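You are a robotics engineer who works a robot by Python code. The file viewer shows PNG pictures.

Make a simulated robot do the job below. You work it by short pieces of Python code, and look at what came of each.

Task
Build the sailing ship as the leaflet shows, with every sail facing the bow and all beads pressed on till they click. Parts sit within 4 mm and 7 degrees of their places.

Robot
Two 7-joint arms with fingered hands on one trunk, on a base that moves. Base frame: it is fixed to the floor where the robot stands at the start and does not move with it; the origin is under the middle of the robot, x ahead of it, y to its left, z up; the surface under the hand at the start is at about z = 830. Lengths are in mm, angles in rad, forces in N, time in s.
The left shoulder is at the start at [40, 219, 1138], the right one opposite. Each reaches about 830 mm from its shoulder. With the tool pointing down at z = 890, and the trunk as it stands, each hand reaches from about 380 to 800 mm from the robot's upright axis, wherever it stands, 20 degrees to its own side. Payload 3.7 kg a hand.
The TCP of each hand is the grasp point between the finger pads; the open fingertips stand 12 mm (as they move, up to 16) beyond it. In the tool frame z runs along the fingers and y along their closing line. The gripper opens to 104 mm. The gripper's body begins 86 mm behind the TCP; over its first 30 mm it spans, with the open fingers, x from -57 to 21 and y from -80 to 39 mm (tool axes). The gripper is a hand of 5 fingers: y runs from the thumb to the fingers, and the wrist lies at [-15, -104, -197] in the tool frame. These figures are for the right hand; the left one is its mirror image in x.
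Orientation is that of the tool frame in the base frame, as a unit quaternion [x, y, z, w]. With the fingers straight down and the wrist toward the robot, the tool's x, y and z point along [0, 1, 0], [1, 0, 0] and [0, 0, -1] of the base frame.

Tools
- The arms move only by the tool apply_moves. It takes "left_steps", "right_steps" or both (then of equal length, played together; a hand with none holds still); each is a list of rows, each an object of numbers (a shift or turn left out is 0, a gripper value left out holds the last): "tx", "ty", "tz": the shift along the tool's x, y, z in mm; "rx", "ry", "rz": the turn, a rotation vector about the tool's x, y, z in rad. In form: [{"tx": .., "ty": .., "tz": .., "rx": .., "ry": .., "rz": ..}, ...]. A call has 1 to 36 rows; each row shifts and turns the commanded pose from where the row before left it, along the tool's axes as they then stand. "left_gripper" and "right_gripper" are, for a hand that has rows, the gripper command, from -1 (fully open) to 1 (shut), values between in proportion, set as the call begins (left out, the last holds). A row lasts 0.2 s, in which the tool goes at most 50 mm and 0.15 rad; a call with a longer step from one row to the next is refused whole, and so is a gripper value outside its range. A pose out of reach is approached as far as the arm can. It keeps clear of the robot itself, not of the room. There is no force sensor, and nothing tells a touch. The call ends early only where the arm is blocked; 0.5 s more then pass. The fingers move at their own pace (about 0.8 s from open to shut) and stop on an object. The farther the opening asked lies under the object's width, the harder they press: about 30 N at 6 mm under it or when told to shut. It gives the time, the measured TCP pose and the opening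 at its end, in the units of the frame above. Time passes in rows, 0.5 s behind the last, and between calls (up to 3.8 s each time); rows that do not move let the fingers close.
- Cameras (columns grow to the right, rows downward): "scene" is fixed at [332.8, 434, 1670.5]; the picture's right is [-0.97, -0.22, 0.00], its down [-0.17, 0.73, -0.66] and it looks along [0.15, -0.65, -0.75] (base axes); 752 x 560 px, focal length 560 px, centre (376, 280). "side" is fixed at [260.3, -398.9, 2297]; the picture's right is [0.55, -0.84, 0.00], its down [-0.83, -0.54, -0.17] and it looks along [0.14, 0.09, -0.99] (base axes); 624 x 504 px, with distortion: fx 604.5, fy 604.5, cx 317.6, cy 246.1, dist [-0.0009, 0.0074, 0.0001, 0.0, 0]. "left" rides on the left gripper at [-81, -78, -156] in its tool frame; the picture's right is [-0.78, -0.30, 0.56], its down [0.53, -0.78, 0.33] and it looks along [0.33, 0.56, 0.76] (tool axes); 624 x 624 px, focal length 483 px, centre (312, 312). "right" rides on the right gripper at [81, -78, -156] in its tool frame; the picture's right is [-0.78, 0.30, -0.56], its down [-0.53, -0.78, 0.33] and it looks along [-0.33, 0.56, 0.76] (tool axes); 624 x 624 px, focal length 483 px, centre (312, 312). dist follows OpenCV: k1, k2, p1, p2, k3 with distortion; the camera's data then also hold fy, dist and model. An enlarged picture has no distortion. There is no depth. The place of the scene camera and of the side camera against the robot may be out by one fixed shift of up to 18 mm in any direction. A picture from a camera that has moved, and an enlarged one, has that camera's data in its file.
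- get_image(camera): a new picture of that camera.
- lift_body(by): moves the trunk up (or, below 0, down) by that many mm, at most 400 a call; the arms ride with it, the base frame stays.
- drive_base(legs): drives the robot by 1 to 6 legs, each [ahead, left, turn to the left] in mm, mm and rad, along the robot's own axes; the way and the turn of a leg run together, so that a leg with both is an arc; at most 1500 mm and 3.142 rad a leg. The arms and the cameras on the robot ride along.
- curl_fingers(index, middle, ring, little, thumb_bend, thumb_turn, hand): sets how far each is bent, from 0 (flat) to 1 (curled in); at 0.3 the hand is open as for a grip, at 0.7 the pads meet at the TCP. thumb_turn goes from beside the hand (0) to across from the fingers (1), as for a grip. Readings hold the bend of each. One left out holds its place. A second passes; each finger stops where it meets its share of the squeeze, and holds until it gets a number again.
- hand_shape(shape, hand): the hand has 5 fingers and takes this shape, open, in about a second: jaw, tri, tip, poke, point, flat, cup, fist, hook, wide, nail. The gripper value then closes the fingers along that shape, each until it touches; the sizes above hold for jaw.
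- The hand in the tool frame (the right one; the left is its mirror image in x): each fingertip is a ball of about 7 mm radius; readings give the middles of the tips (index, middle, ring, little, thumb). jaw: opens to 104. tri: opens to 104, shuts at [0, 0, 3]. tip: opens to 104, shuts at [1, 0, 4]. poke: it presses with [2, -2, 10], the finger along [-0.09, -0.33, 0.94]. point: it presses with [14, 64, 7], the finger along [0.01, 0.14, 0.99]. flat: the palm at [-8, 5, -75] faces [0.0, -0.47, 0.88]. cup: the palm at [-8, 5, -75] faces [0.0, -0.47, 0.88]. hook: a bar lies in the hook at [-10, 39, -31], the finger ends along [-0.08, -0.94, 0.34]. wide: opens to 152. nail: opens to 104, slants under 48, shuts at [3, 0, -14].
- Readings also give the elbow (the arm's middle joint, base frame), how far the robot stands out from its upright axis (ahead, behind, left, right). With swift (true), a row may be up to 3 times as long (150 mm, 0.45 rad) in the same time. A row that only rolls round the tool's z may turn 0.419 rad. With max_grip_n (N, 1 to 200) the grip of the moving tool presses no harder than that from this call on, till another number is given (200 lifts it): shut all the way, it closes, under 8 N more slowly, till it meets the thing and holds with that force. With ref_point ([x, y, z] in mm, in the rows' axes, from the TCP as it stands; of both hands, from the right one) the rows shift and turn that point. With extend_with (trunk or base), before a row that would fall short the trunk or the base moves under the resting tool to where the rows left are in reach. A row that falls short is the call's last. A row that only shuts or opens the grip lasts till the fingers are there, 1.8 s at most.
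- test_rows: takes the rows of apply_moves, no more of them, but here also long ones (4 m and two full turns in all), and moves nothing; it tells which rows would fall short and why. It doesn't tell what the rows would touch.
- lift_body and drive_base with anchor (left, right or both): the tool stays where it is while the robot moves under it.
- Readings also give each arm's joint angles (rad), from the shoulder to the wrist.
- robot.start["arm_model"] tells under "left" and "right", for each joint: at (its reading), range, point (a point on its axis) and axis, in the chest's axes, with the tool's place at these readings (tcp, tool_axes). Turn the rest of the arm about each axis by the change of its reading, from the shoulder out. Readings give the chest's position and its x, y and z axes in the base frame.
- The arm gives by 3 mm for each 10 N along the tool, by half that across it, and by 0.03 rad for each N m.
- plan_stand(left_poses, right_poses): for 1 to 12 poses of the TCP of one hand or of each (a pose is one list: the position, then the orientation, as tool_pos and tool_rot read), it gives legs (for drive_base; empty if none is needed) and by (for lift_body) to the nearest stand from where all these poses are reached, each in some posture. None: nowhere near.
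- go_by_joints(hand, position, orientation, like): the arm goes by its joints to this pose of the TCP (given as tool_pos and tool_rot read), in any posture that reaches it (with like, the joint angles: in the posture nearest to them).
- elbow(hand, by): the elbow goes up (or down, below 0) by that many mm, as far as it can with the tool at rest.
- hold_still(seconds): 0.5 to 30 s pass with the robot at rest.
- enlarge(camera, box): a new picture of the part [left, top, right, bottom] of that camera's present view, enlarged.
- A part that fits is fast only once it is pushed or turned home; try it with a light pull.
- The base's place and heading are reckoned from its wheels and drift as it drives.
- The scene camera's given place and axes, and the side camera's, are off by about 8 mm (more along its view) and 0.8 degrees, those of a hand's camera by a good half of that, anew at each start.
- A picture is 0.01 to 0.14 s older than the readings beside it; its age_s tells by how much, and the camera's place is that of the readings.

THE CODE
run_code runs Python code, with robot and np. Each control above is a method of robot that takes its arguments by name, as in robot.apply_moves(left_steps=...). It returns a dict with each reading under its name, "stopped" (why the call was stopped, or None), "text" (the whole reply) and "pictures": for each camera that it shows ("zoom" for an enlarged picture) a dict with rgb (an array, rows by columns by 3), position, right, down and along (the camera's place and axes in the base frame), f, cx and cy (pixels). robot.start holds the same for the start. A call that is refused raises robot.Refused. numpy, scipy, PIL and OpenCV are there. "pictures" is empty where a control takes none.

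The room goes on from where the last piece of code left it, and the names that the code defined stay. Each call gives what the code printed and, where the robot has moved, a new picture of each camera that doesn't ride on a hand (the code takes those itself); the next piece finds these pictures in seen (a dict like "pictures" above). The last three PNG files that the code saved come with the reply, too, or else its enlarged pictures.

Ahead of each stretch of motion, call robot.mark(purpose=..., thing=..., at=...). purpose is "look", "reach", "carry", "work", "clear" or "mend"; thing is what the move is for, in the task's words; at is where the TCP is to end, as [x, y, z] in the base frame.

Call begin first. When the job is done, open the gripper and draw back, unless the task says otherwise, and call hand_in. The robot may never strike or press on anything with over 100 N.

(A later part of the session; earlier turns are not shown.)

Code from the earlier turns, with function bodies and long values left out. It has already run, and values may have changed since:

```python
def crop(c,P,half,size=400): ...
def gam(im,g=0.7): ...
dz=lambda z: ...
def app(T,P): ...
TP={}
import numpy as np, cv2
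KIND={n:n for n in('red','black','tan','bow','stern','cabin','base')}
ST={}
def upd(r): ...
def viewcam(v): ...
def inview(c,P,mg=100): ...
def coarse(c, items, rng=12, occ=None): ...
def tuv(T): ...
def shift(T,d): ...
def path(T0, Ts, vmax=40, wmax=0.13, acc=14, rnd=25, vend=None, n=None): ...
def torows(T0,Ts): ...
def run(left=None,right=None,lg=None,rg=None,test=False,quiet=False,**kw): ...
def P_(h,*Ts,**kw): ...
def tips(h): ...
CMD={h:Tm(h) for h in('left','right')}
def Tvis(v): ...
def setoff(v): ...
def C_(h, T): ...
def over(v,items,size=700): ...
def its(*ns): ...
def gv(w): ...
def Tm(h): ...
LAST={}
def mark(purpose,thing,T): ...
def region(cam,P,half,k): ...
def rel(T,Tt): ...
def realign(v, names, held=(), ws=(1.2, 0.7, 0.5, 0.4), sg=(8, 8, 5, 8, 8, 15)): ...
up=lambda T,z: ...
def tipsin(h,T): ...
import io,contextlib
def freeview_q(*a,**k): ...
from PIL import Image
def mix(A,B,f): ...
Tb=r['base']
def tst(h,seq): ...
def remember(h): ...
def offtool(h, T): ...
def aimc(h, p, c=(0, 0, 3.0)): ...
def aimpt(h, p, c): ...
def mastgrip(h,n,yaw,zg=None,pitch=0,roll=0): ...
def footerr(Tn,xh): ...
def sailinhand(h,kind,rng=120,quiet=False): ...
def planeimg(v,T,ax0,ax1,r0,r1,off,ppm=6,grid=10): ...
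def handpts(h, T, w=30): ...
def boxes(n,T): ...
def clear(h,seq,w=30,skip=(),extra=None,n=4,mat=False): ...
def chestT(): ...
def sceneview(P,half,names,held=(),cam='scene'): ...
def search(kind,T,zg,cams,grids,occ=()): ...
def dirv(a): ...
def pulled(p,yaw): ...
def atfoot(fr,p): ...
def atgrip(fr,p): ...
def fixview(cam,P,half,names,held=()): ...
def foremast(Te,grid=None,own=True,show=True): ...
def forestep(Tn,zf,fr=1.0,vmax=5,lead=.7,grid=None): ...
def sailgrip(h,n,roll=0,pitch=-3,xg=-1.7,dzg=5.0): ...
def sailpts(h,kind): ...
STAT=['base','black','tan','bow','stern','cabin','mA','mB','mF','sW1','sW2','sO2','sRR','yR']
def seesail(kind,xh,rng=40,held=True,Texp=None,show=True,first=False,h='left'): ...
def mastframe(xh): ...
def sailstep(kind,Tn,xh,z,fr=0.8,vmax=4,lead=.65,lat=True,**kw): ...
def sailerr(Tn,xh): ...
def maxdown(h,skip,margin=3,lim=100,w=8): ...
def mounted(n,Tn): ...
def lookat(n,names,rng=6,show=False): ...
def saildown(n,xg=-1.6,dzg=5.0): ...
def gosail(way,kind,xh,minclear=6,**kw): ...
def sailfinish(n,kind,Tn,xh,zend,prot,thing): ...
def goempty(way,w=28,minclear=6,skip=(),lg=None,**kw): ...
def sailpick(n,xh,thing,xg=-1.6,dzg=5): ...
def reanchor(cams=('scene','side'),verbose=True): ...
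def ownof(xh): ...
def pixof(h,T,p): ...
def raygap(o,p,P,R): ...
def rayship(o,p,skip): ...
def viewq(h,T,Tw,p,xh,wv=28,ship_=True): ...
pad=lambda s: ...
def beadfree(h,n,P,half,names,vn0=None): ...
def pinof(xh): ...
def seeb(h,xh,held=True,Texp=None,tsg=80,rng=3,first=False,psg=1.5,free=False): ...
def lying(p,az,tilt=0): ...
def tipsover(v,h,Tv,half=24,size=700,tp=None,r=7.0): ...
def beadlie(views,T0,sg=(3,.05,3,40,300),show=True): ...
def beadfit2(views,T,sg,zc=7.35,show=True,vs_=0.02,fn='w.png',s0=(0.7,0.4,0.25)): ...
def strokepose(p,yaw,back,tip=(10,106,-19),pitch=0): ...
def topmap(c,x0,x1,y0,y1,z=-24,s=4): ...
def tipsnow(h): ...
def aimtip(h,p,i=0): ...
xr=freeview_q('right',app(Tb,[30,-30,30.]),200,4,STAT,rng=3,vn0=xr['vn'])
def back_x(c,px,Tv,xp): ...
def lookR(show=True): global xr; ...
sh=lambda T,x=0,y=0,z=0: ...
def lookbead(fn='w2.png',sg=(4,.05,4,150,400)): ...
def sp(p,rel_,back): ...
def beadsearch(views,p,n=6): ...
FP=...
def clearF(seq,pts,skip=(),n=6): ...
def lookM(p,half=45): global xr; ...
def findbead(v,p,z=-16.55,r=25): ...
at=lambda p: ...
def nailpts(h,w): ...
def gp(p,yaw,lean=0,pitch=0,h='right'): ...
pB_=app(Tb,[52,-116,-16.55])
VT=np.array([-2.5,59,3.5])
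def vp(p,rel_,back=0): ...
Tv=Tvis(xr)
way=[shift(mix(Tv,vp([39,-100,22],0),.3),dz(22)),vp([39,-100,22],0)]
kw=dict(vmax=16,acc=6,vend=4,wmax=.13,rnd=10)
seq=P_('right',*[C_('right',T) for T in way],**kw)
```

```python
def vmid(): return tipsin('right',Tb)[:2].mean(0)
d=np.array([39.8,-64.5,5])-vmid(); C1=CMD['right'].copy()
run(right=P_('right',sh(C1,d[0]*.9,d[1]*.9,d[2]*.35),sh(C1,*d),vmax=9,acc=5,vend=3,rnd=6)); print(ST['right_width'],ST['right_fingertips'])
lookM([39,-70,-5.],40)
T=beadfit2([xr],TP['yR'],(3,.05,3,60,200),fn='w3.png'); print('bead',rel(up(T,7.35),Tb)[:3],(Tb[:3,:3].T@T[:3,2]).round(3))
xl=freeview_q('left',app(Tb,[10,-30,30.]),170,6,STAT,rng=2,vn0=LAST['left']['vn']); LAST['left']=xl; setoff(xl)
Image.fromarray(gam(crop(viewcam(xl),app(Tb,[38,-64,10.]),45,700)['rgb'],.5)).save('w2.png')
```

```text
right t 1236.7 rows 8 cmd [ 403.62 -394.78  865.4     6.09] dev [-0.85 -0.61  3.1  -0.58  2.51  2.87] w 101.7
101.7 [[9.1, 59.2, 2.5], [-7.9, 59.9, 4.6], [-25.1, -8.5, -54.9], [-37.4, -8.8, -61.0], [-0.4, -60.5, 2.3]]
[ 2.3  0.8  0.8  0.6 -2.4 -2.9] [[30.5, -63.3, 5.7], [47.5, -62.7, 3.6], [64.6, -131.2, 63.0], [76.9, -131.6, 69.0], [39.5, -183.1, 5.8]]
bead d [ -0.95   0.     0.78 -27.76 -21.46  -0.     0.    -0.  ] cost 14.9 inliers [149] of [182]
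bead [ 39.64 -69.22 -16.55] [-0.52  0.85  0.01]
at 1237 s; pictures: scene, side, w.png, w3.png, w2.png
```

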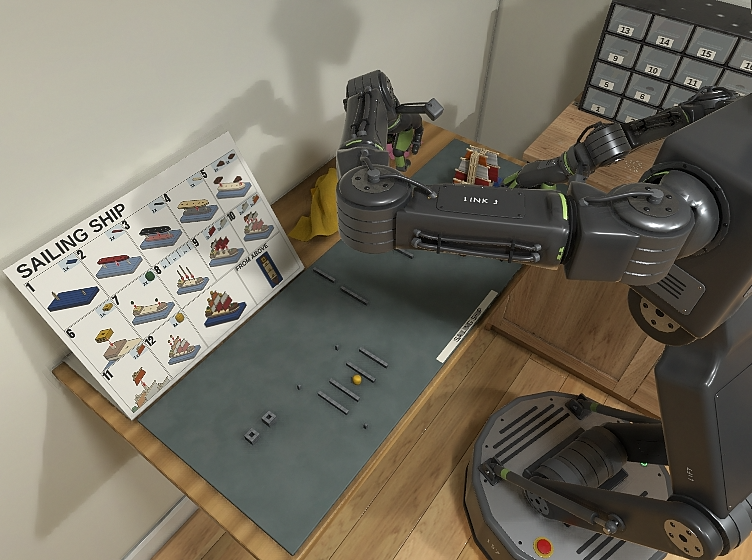

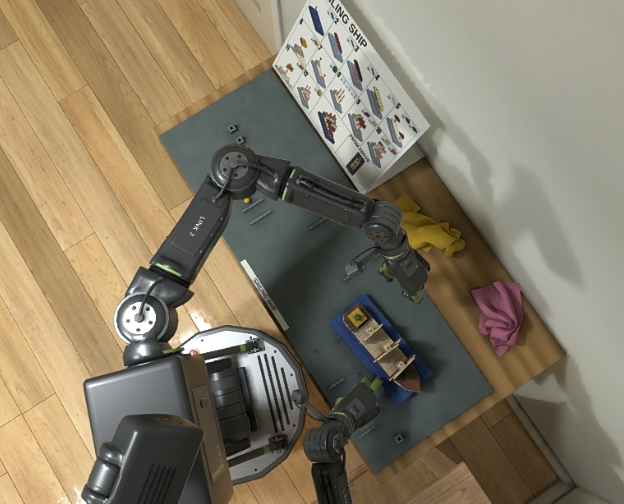

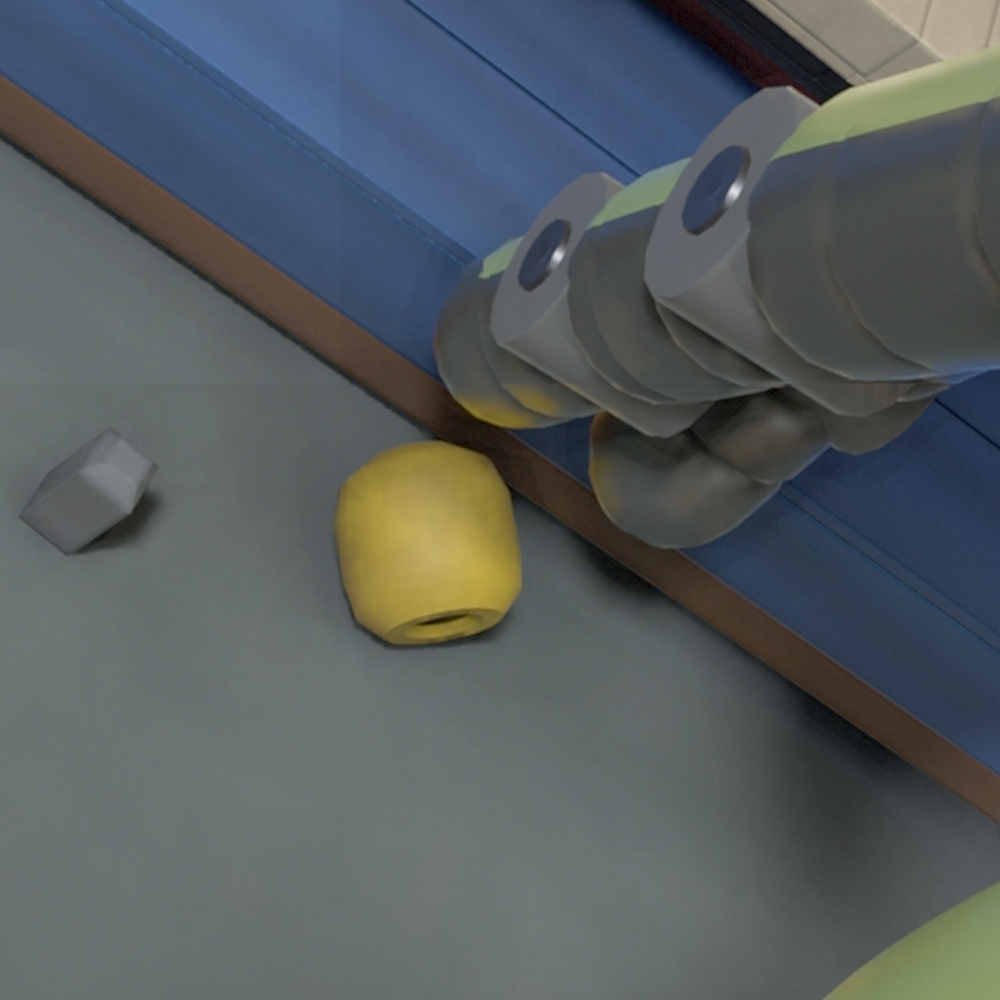

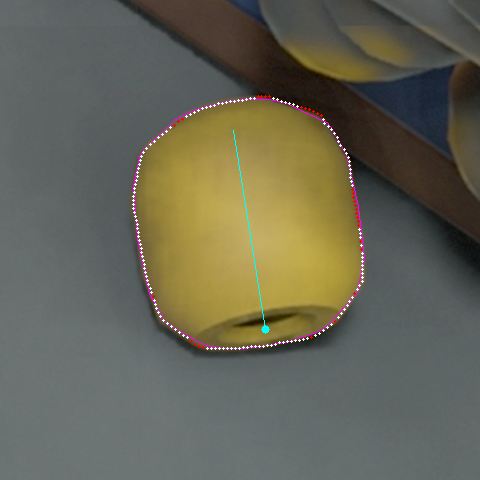

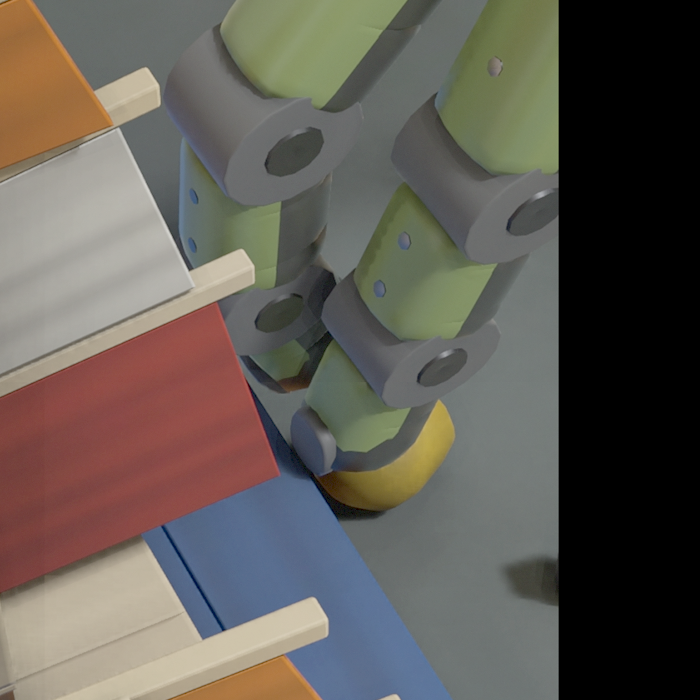

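```python
TP['yR']=T; p0=vmid(); C1=CMD['right'].copy(); at=lambda p:sh(C1,*(np.array(p)-p0))
seq=[at(p) for p in((39.4,-62.7,1),(39.6,-62.6,-3),(39.6,-62.7,-6),(39.6,-63.5,-8),(39.6,-65,-9.8),(39.6,-67.5,-11.6),(39.8,-71,-13),(40.2,-75,-13.3),(40.8,-79,-13.3))]
mark('mend','yellow bead',seq[-1]); run(right=seq); print(ST['right_width'],ST['right_fingertips'][:2])
lookM([41,-90,-12.],40)
pb=findbead(xr,(41,-90)); T=beadsearch([xr],pb); T=beadfit2([xr],T,(3,.05,3,60,200),fn='w2.png')
```

```text
right t 1239.0 rows 9 cmd [ 387.96 -398.39  847.44    6.09] dev [  1.11   0.64   6.46   3.18 -22.83   5.64] w 101.7
101.7 [[10.6, 60.2, 2.2], [-9.6, 62.1, 3.0]]
[ 0.4  0.1  0.3 -1.3 -1.1 -2.3] [[29.6, -74.8, -7.3], [49.8, -72.9, -8.1], [65.3, -145.0, 47.9], [77.7, -145.5, 54.0], [41.2, -194.5, -9.3]]
0 45.9 [ 40.39 -74.22 -16.54] [ 0.61 -0.79 -0.07] [78] of [164]
1 54.4 [ 40.61 -74.7  -16.54] [0.77 0.64 0.  ] [47] of [164]
2 54.6 [ 40.63 -74.68 -16.54] [ 0.76  0.65 -0.01] [48] of [164]
3 42.9 [ 40.34 -74.12 -16.54] [-0.59  0.8   0.07] [76] of [164]
4 41.1 [ 40.36 -74.15 -16.54] [-0.6   0.8   0.08] [73] of [163]
5 41.9 [ 40.36 -74.15 -16.54] [-0.6   0.79  0.08] [78] of [164]
6 84.5 [ 41.06 -73.93 -16.53] [ 0.01 -0.    1.  ] [23] of [164]
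bead d [   0.04   -0.     -0.2  -211.21  201.43    0.02   -0.     -0.  ] cost 48.4 inliers [71] of [165]
at 1239 s; pictures: scene, side, w.png, w2.png
```

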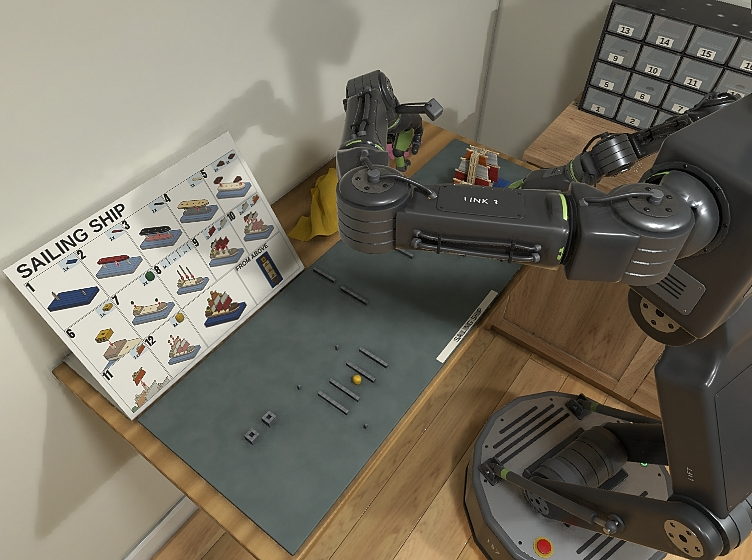

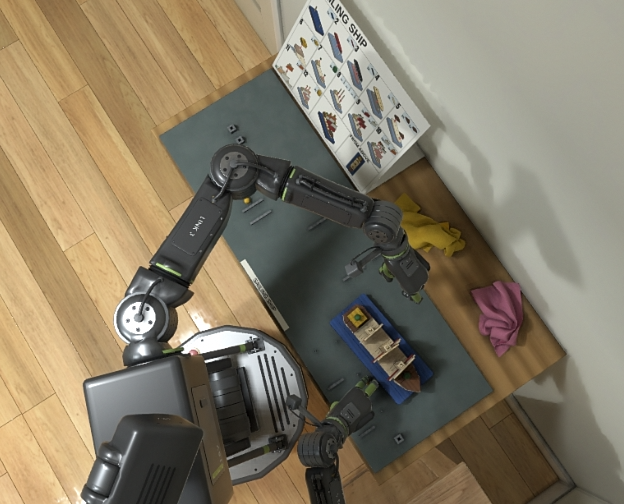

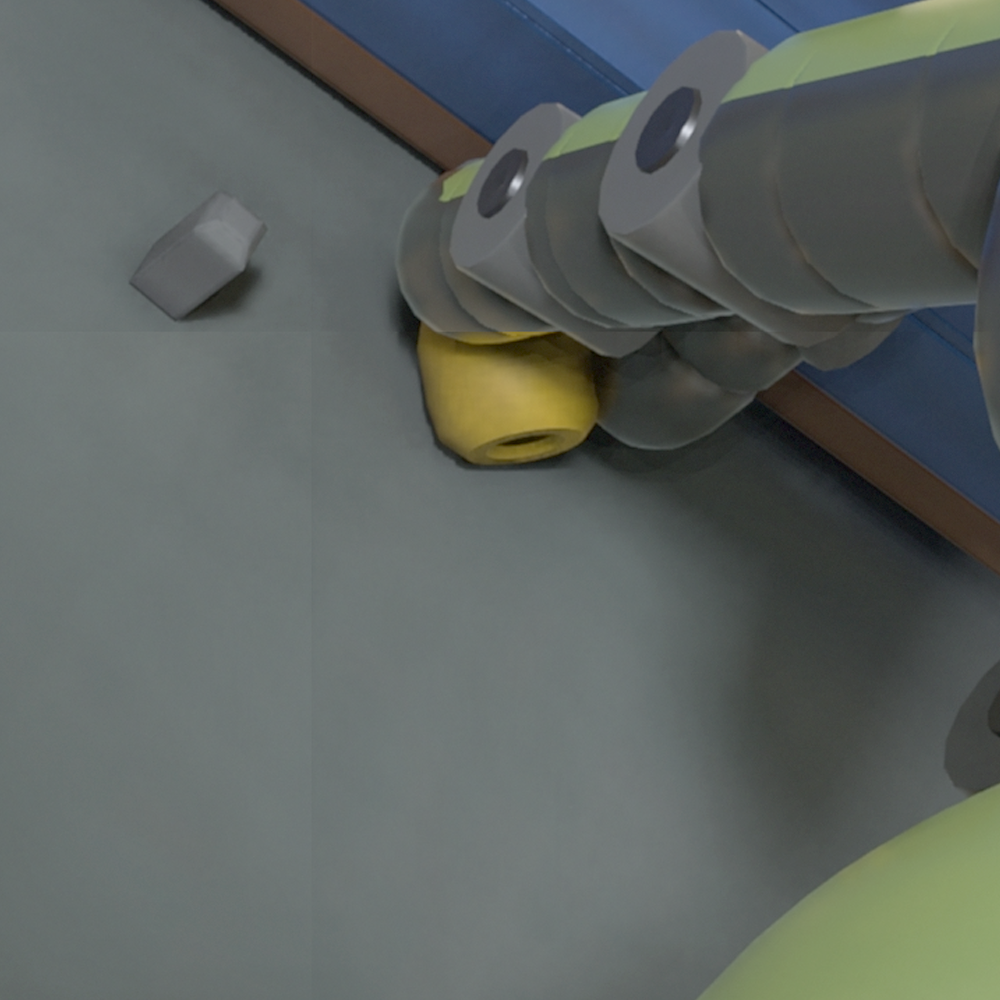

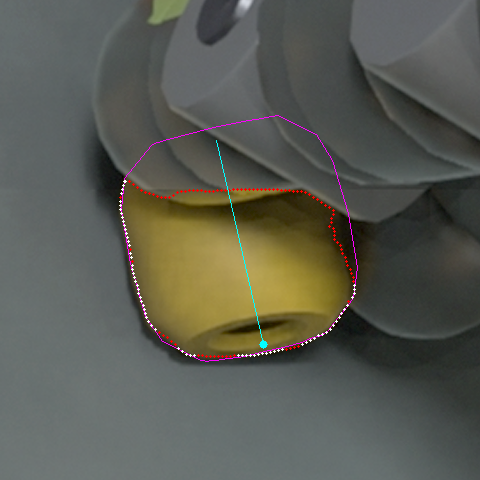

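```python
TP['yR']=lying(app(Tb,[40.4,-74.2,-16.55]),np.arctan2(.82,-.57))
seq=[at(p) for p in((40.4,-77,-9),(40.2,-75.5,-4.5),(40,-72,-1),(40,-67,-.5),(40,-63.5,-2.5))]
run(right=seq); print(ST['right_width'],ST['right_fingertips'][:2])
lookM([40,-72,-8.],40)
pb=findbead(xr,(41,-76)); T=beadfit2([xr],lying(pb,np.arctan2(.82,-.57)),(3,.05,3,60,300),fn='w3.png'); print('bead',rel(up(T,7.35),Tb)[:3],(Tb[:3,:3].T@T[:3,2]).round(3))
xl=freeview_q('left',app(Tb,[10,-30,30.]),170,6,STAT,rng=2,vn0=LAST['left']['vn']); LAST['left']=xl; setoff(xl)
cL=crop(viewcam(xl),app(Tb,[38,-64,10.]),40,800); Image.fromarray(gam(cL['rgb'],.5)).save('w2.png')
```

```text
right t 1240.4 rows 5 cmd [ 403.26 -395.82  858.24    6.09] dev [-1.58 -1.35  2.46 -0.57  2.52  0.07] w 103.3
103.3 [[7.4, 58.6, 2.6], [-7.6, 57.9, 4.0]]
[ 1.1 -0.9  1.3 -0.6 -1.2 -0.8] [[33.8, -64.9, -2.8], [48.8, -65.7, -4.2], [66.0, -132.2, 54.7], [78.3, -132.6, 60.7], [40.6, -183.6, -2.1]]
bead d [ 0.12 -0.   -0.17 -2.86 14.15  0.06 -0.    0.  ] cost 11.1 inliers [164] of [180]
bead [ 44.62 -84.   -16.54] [-0.58  0.81  0.  ]
at 1240 s; pictures: scene, side, w.png, w3.png, w2.png
```

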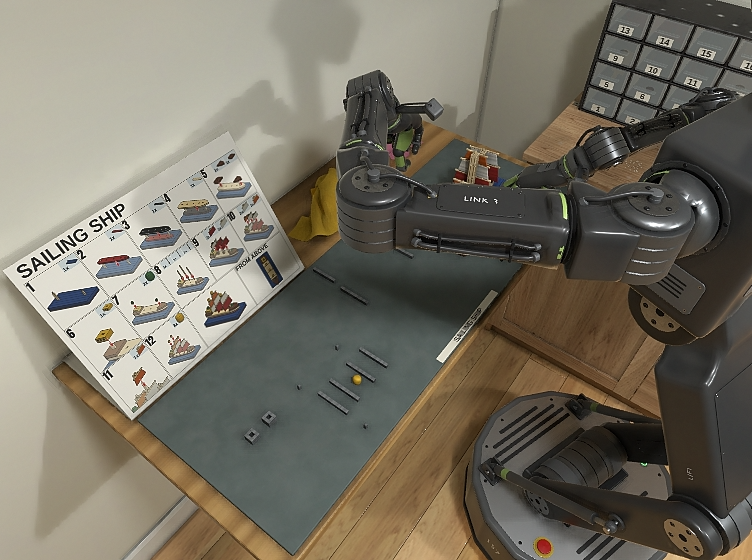

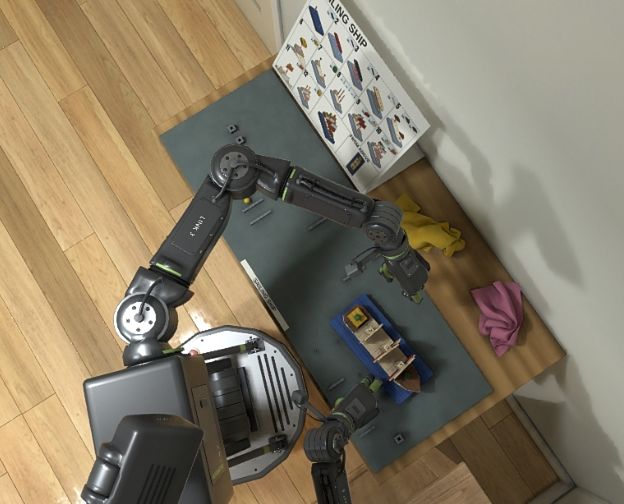

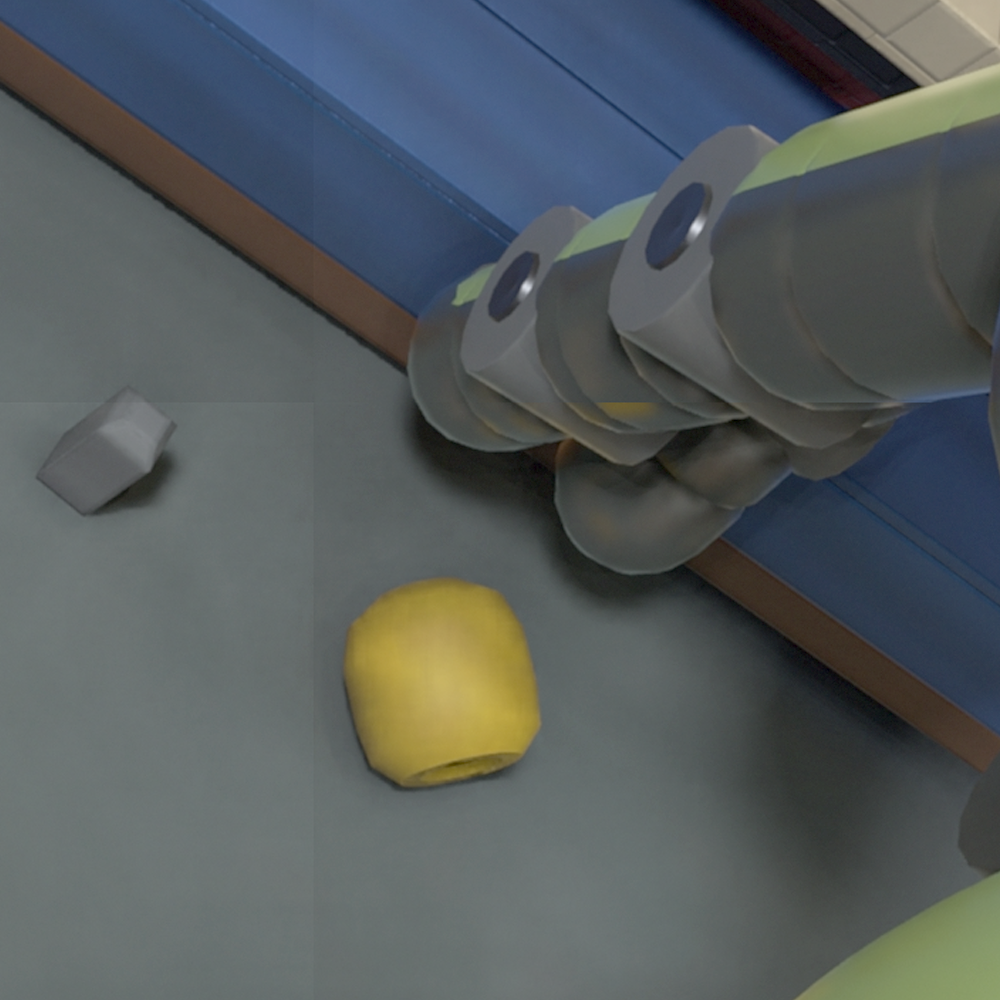

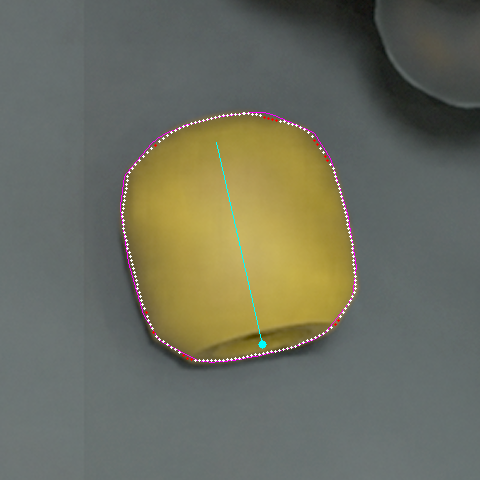

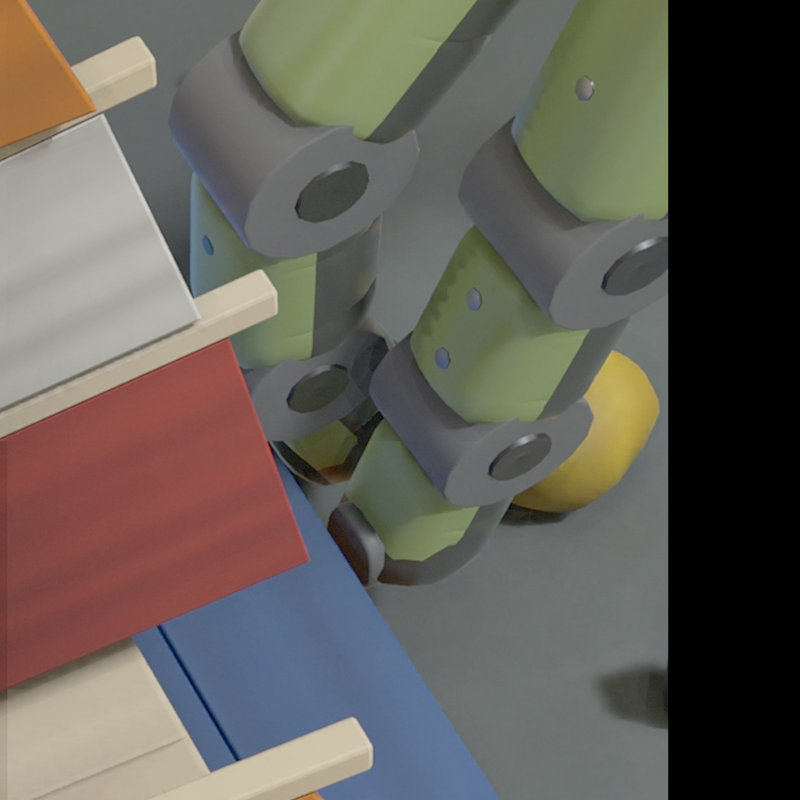

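```python
TP['yR']=T; VT=tips('right')[:2].mean(0); Tv=Tvis(xr)
def rake(b,psi,z=-13.4,gap=13.0):
    a=np.radians(psi); return vp([b[0]-gap*np.sin(a),b[1]+gap*np.cos(a),z],psi)
way=[vp([43.5,-67.5,-8],0),vp([44.6,-69.5,-13.4],0),rake((44.6,-91),0)]+[rake((44.6+41*(1-np.cos(np.radians(a))),-91-41*np.sin(np.radians(a))),a) for a in(7,14,21,28)]
seq=P_('right',*[C_('right',T_) for T_ in way],vmax=4.2,acc=3,vend=3,wmax=.09,rnd=1.5); tst('right',seq)
mark('mend','yellow bead',way[-1]); run(right=seq); print(ST['right_width'],ST['right_fingertips'][:2])
lookM([50,-110,-12.],45)
pb=findbead(xr,(50,-110)); T=beadsearch([xr],pb); T=beadfit2([xr],T,(3,.05,3,60,200),fn='w2.png')
```

```text
13 every row is in reach
right 
right t 1243.4 rows 13 cmd [ 380.13 -428.28  848.35   34.3 ] dev [-0.61 -1.65  1.55  0.83 -7.45  1.26] w 104.0
104.0 [[7.4, 58.6, 2.6], [-9.0, 58.9, 4.8]]
[ 1.5  2.4  0.9  0.1 -2.7 -2.7] [[36.4, -101.4, -11.8], [50.8, -93.4, -13.9], [96.6, -146.1, 45.3], [107.6, -140.6, 51.4], [98.5, -202.7, -12.1]]
0 186.9 [  48.68 -106.3   -16.51] [ 0.94  0.13 -0.31] [37] of [235]
1 185.7 [  48.71 -106.29  -16.52] [ 0.95  0.13 -0.3 ] [43] of [234]
2 193.7 [  48.7  -106.3   -16.51] [ 0.95  0.13 -0.27] [39] of [235]
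3 162.6 [  48.98 -105.53  -16.52] [-0.75  0.67 -0.04] [55] of [236]
4 159.0 [  48.98 -105.53  -16.52] [-0.76  0.65 -0.04] [52] of [235]
5 158.3 [  48.98 -105.53  -16.52] [-0.76  0.64 -0.04] [54] of [235]
6 268.0 [  49.24 -105.53  -16.51] [-0.02  0.01  1.  ] [41] of [235]
bead d [ 0.01  0.02 -0.01 10.42 -1.94 -0.34  0.   -0.  ] cost 157.2 inliers [56] of [234]
at 1244 s; pictures: scene, side, w.png, w2.png
```

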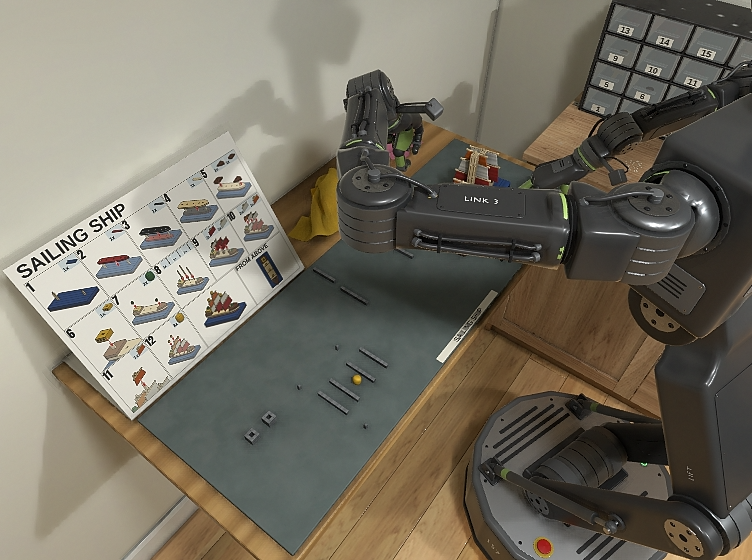

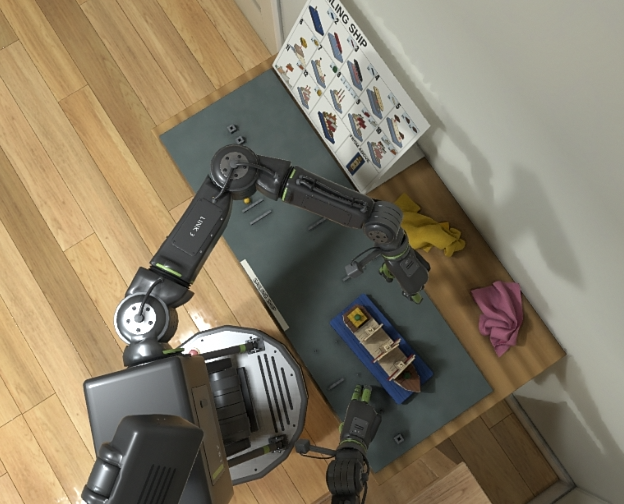

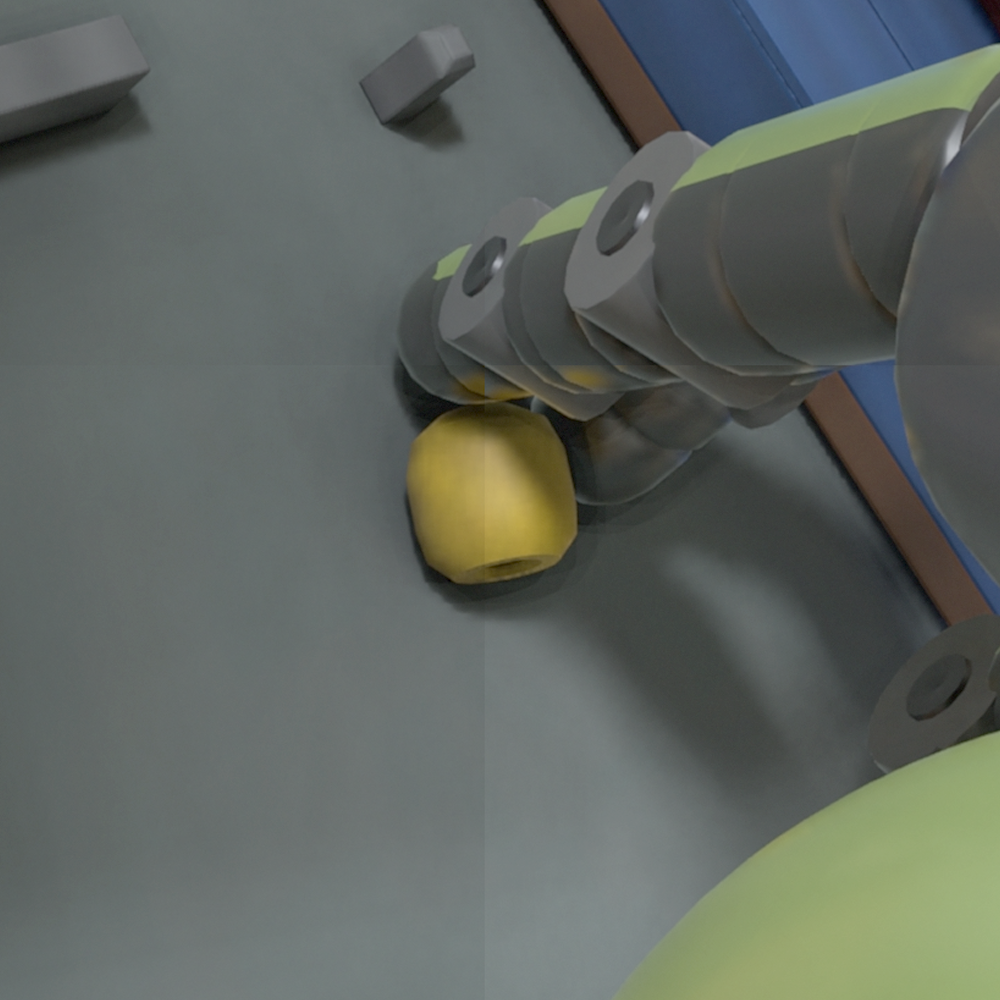

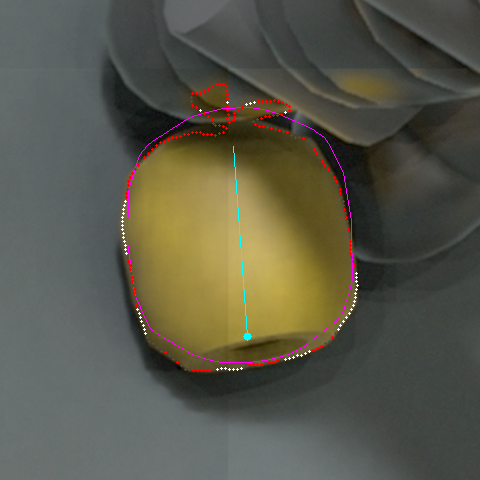

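```python
VT=tips('right')[:2].mean(0)
way=[rake((44.6+43*(1-np.cos(np.radians(a))),-89.5-43*np.sin(np.radians(a))),a,gap=11.0,z=-13.2) for a in(35,42,49,56,63)]
seq=P_('right',*[C_('right',T_) for T_ in way],vmax=4.4,acc=3,vend=3,wmax=.1,rnd=1.5); tst('right',seq)
# back the fingers off the bead and up
e=rake((44.6+43*(1-np.cos(np.radians(63))),-89.5-43*np.sin(np.radians(63))),63,gap=17.0,z=-10); e2=shift(e,dz(38))
seq+=list(path(seq[-1],[C_('right',e),C_('right',e2)],vmax=14,acc=5,vend=5,rnd=3))
mark('mend','yellow bead',e2); run(right=seq); print(ST['right_width'],ST['right_fingertips'][:2])
lookM([68,-128,-12.],45)
pb=findbead(xr,(68,-128)); T=beadsearch([xr],pb); T=beadfit2([xr],T,(3,.05,3,60,200),fn='w2.png')
```

```text
11 every row is in reach
right 
right t 1247.2 rows 17 cmd [ 386.21 -462.27  889.72   69.29] dev [-1.4  -2.43  1.38 -4.62  0.99  0.9 ] w 104.0
104.0 [[7.4, 58.6, 2.6], [-9.0, 58.9, 4.8]]
[ 1.8  0.4  0.1 -1.1 -1.5 -1.9] [[50.8, -127.5, 28.2], [58.0, -112.8, 25.9], [125.0, -128.8, 86.1], [130.9, -118.0, 92.2], [159.6, -175.1, 29.8]]
0 9.9 [  69.18 -126.79  -16.54] [ 1.   -0.01  0.02] [168] of [182]
1 11.8 [  69.18 -126.79  -16.54] [ 1.   -0.01  0.02] [168] of [182]
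2 48.2 [  69.09 -126.9   -16.53] [ 0.88  0.31 -0.36] [119] of [182]
3 116.7 [  69.24 -127.57  -16.52] [-0.11  0.99  0.07] [29] of [182]
4 15.8 [  69.13 -126.79  -16.54] [-1.    0.02 -0.02] [165] of [182]
5 11.1 [  69.13 -126.79  -16.54] [-1.    0.01 -0.02] [161] of [181]
6 127.3 [  69.19 -127.08  -16.52] [0.01 0.   1.  ] [38] of [182]
bead d [ 0.   -0.   -0.   -4.13  4.84  0.07 -0.    0.  ] cost 10.1 inliers [167] of [181]
at 1247 s; pictures: scene, side, w.png, w2.png
```

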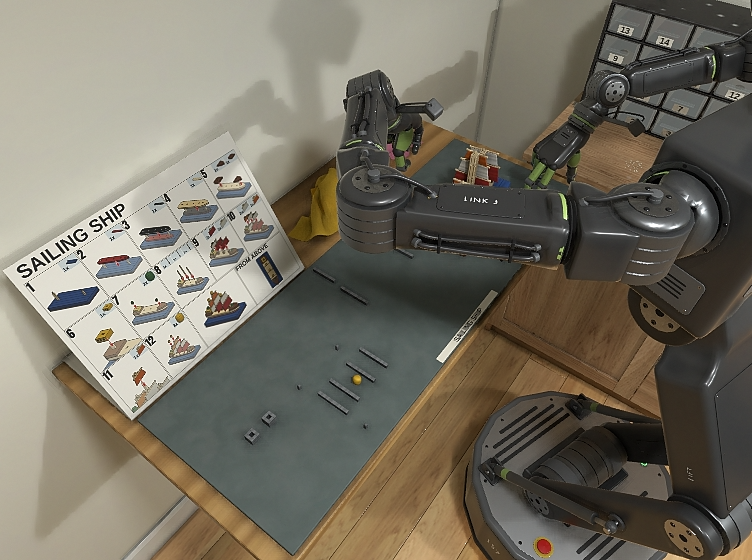

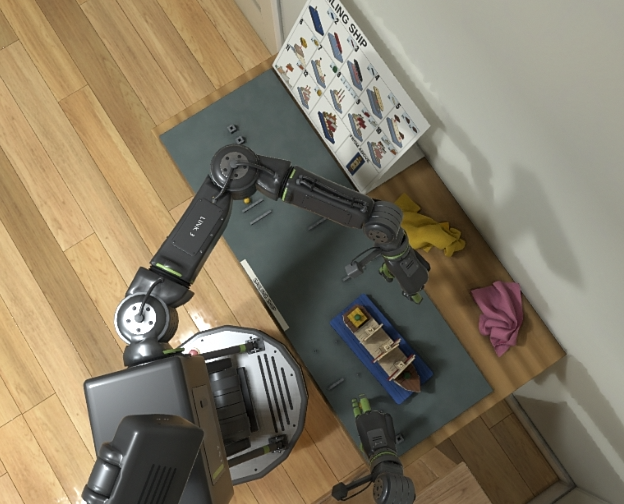

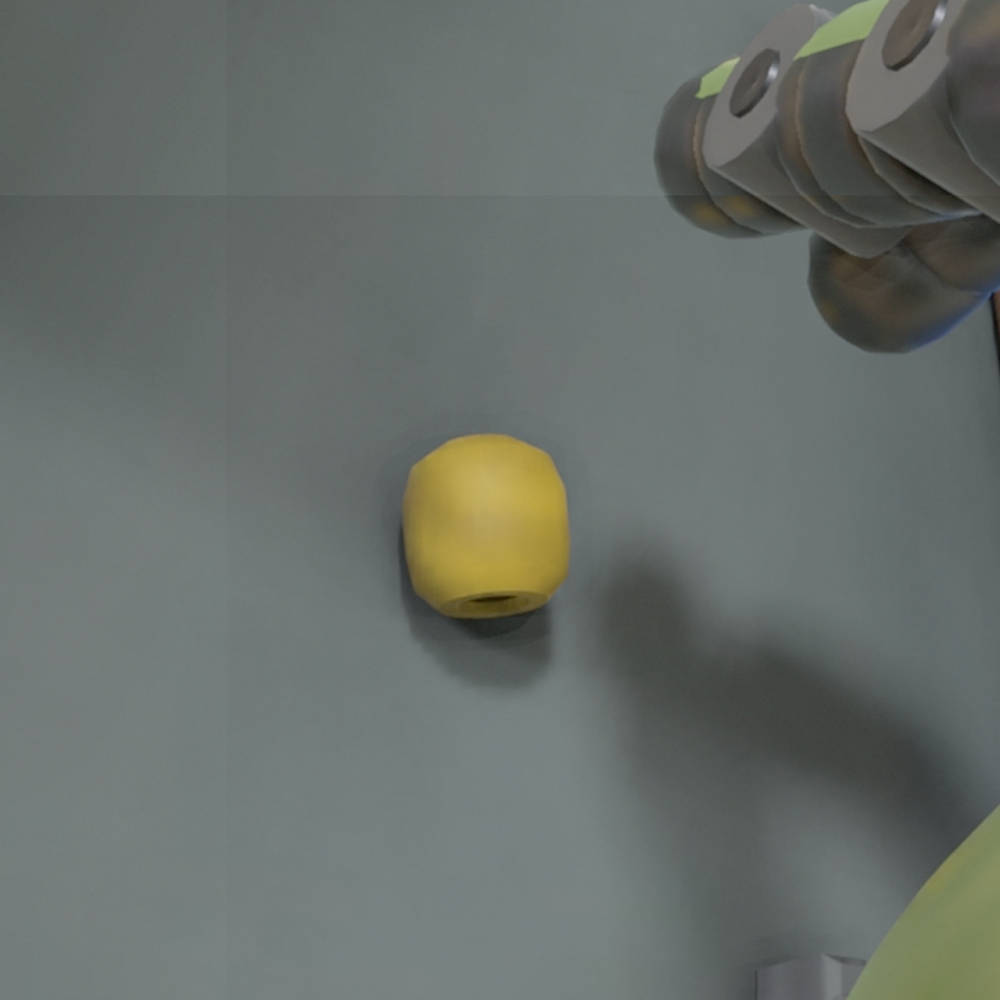

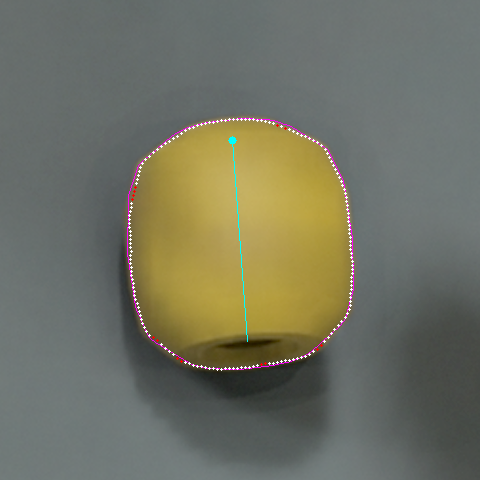

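```python
T=beadfit2([xr],lying(app(Tb,[69.15,-126.8,-16.55]),np.pi),(3,.05,3,60,200),show=False); TP['yR']=T; pb=up(T,7.35)[:3,3]; print(rel(up(T,7.35),Tb)[:3],Tb[:3,:3].T@T[:3,2])
TgB=gp(pb,6,-47); clearF([TgB],nailpts('right',22),skip=('yR',))
Tv=Tvis(xr); way=[shift(mix(Tv,TgB,.6),dz(42)),shift(TgB,dz(20))]; kw=dict(vmax=16,acc=6,vend=3,wmax=.125,rnd=10)
sq=path(Tv,way,**kw); clearF(sq,nailpts('right',22)); clearF(sq[:4],nailpts('right',104)); seq=P_('right',*[C_('right',T_) for T_ in way],**kw); tst('right',seq)
```

```text
bead d [-0.02 -0.    0.03 16.86 -7.13  0.07 -0.    0.  ] cost 9.4 inliers [166] of [181]
[  69.12 -126.78  -16.55] [-1.    0.01 -0.02]
clear [((1.8, 0, 0), 'mat'), ((15.6, 0, 4), 'base'), ((21.6, 0, 5), 'peg1'), ((27.5, 0, 12), 'bar1'), ((33.8, 0, 15), 'peg2'), ((42.6, 0, 6), 'sRR')]
clear [((9.1, 14, 8), 'yR'), ((21.8, 14, 0), 'mat'), ((22.0, 14, 4), 'base'), ((33.6, 13, 4), 'sRL'), ((36.4, 14, 4), 'peg1'), ((37.5, 14, 0), 'peg2')]
clear [((44.2, 2, 1), 'yR'), ((53.9, 3, 2), 'sRL'), ((58.0, 3, 1), 'mat'), ((58.2, 3, 0), 'base'), ((58.5, 0, 8), 'bar2'), ((60.6, 3, 2), 'sRR')]
15 every row is in reach
right
at 1247 s; pictures: scene, side
```

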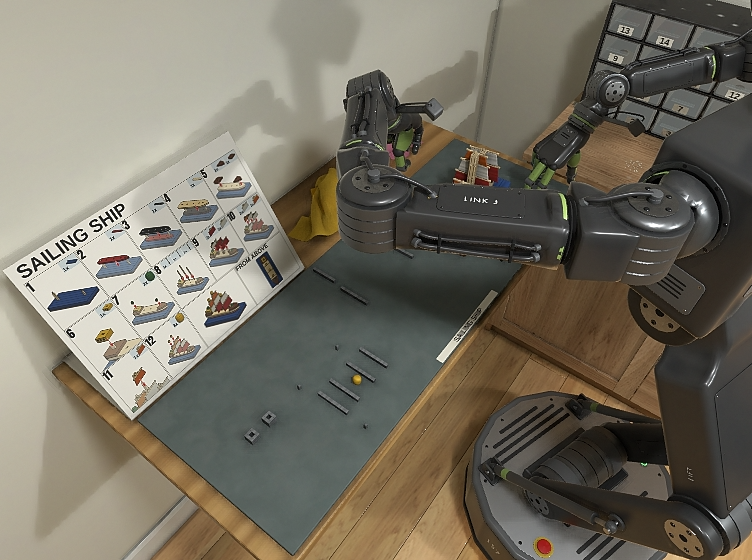

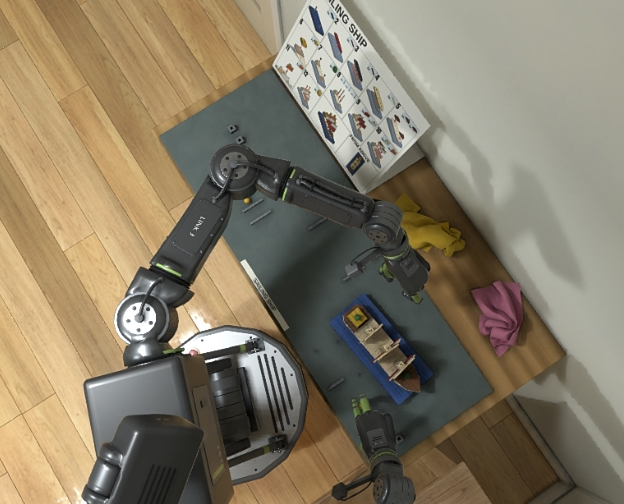

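```python
upd(robot.hand_shape(shape='nail',hand='right'))
mark('reach','yellow bead',TgB); run(right=seq,rg=gv(22)); print(ST['right_fingertips'],ST['right_joint angles'])
def lookB(show=True):
    global xr
    x=region('right',app(Tb,[60,-70,10.]),200,4); x['vn']=xr['vn'].copy()*0.5
    st=STAT+['kmF','gL']; s,z=coarse(viewcam(x),[(KIND[n],TP[n]) for n in st if inview(viewcam(x),TP[n][:3,3],30)],4,[]); x['vn'][:2]-=s
    with contextlib.redirect_stdout(io.StringIO()): realign(x,st,(),ws=(2.5,1.5,1,.6,.4),sg=(3,3,3,6,6,6))
    xr=x; LAST['right']=xr; setoff(xr); print(xr['vn'].round(1),tipsin('right',Tb)[[0,4]].round(1).tolist())
    if show: Image.fromarray(over(xr,its(*STAT,'kmF',*(['yR'] if 'yR' in TP else [])),1000)).save('w.png')
lookB(); remember('right')
T=beadfit2([xr],TP['yR'],(1,.3,1,30,60),fn='w2.png',vs_=0.02); print('bead',rel(up(T,7.35),Tb)[:3],offtool('right',up(T,7.35)).round(2),offtool('right',up(TP['yR'],7.35)).round(2))
```

```text
right t 1251.7 rows 15 cmd [ 405.74 -433.02  856.43    5.88] dev [-0.49 -0.44  2.67 -1.51  2.99  2.22] w 22.9
[[2.2, 18.2, -14.5], [-9.3, -4.6, -46.4], [-24.4, -6.9, -54.6], [-35.2, -7.6, -62.2], [1.6, -19.3, -15.4]] [1.065, 0.223, -1.845, 1.984, 0.115, -2.005, 0.998]
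[ 0.6  1.1 -0.3  5.3 -2.2 -1.5] [[64.9, -106.7, 5.5], [64.5, -144.2, 6.6]]
bead d [ 0.29 -0.21 -0.66 -2.46 29.67  0.08 -0.    0.  ] cost 7.6 inliers [162] of [171]
bead [  69.78 -127.08  -16.75] [13.08 -1.55 19.37] [13.39 -1.26 18.75]
at 1252 s; pictures: scene, side, w.png, w2.png
```

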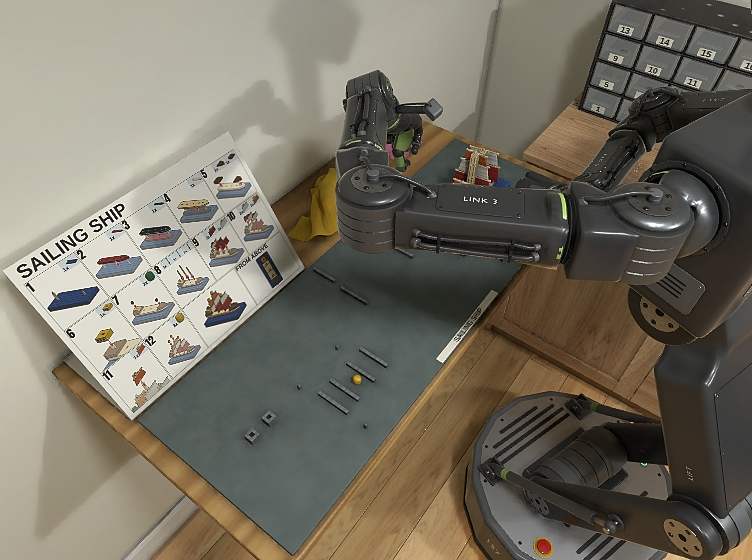

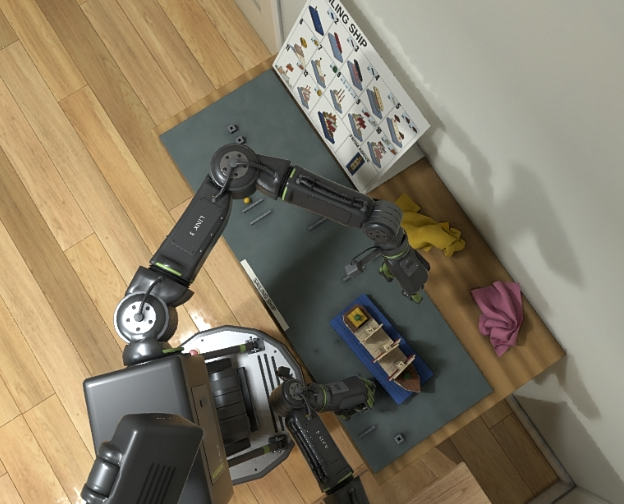

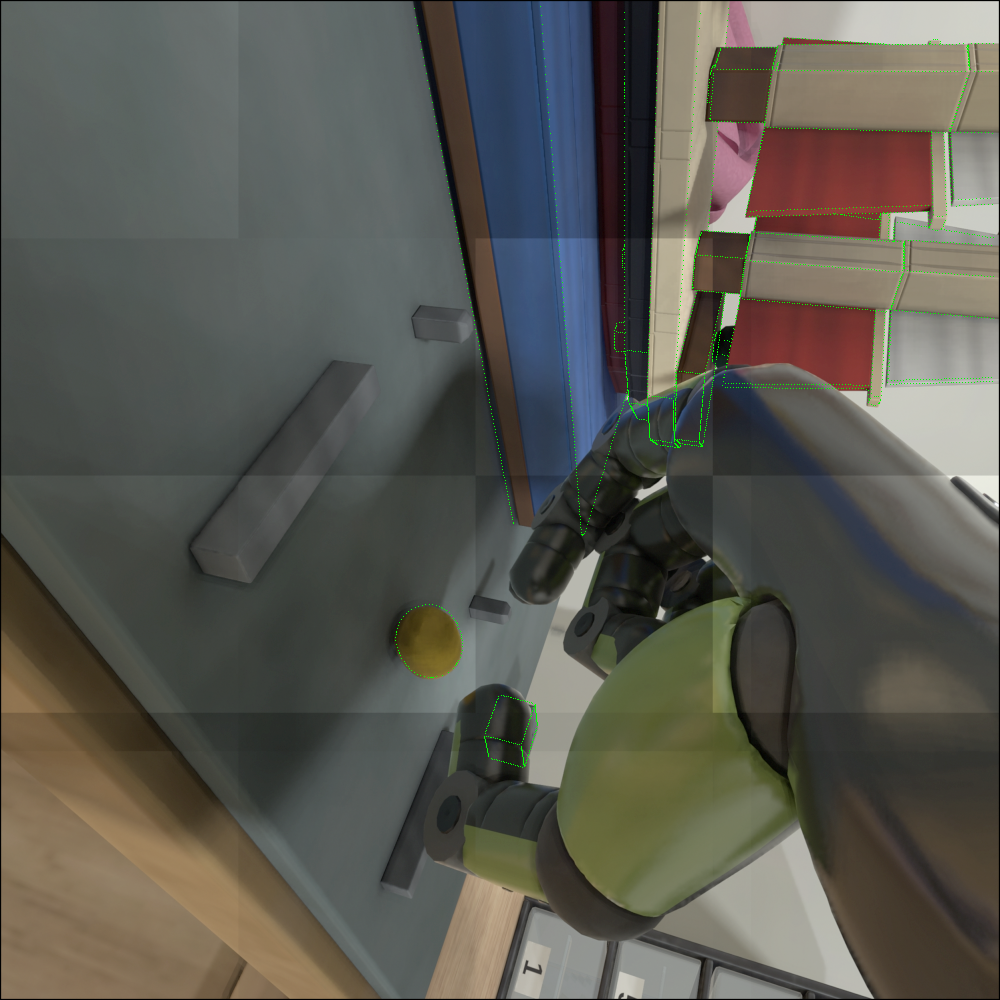

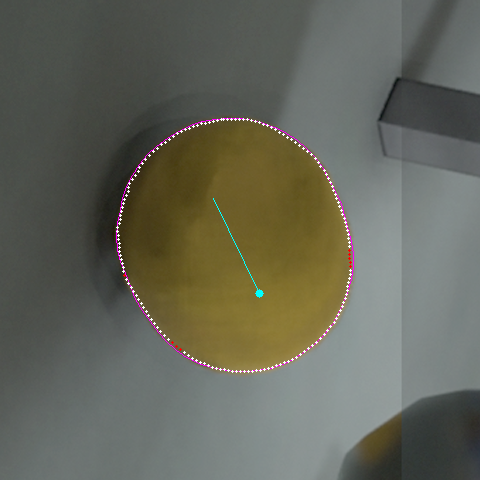

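```python
Tm_=mix(TP['yR'],T,.6); TP['yR']=Tm_
Tg=aimc('right',up(Tm_,7.35)[:3,3],(1.0,0.6,3.0)); print(tuv(Tg),Tg[:3,3]-CMD['right'][:3,3])
seq=P_('right',shift(Tg,dz(12)),Tg,vmax=6,acc=4,vend=2.5,rnd=3); tst('right',seq); run(right=seq); print(ST['right_fingertips'],ST['right_joint angles'])
lookB()
T=beadfit2([xr],TP['yR'],(1,.3,1,30,60),fn='w2.png',vs_=0.02); print('bead',rel(up(T,7.35),Tb)[:3],offtool('right',up(T,7.35)).round(2),offtool('right',up(TP['yR'],7.35)).round(2))
Image.fromarray(tipsover(xr,'right',Tvis(xr),30,700)).save('w.png')
```

```text
[ 404.02 -436.57  836.5     5.88] [ -2.99  -2.57 -19.94]
6 every row is in reach
right 
right t 1253.4 rows 6 cmd [ 404.02 -436.57  836.5     5.88] dev [-1.39  0.11  2.6  -1.51  2.99  2.22] w 22.9
[[2.2, 18.2, -14.5], [-9.3, -4.6, -46.4], [-24.4, -6.9, -54.6], [-35.2, -7.6, -62.2], [1.6, -19.3, -15.4]] [1.047, 0.229, -1.885, 1.948, 0.094, -1.965, 1.03]
[ 0.3 -0.1 -0.4 -3.7 -0.9  0.8] [[67.4, -109.9, -14.5], [66.7, -147.4, -13.4]]
bead d [ 0.64 -0.35 -0.17 14.39  8.51  0.05 -0.    0.  ] cost 7.7 inliers [162] of [172]
bead [  69.7  -127.6   -17.02] [0.41 1.07 4.06] [0.29 1.7  3.69]
at 1253 s; pictures: scene, side, w2.png, w.png
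```

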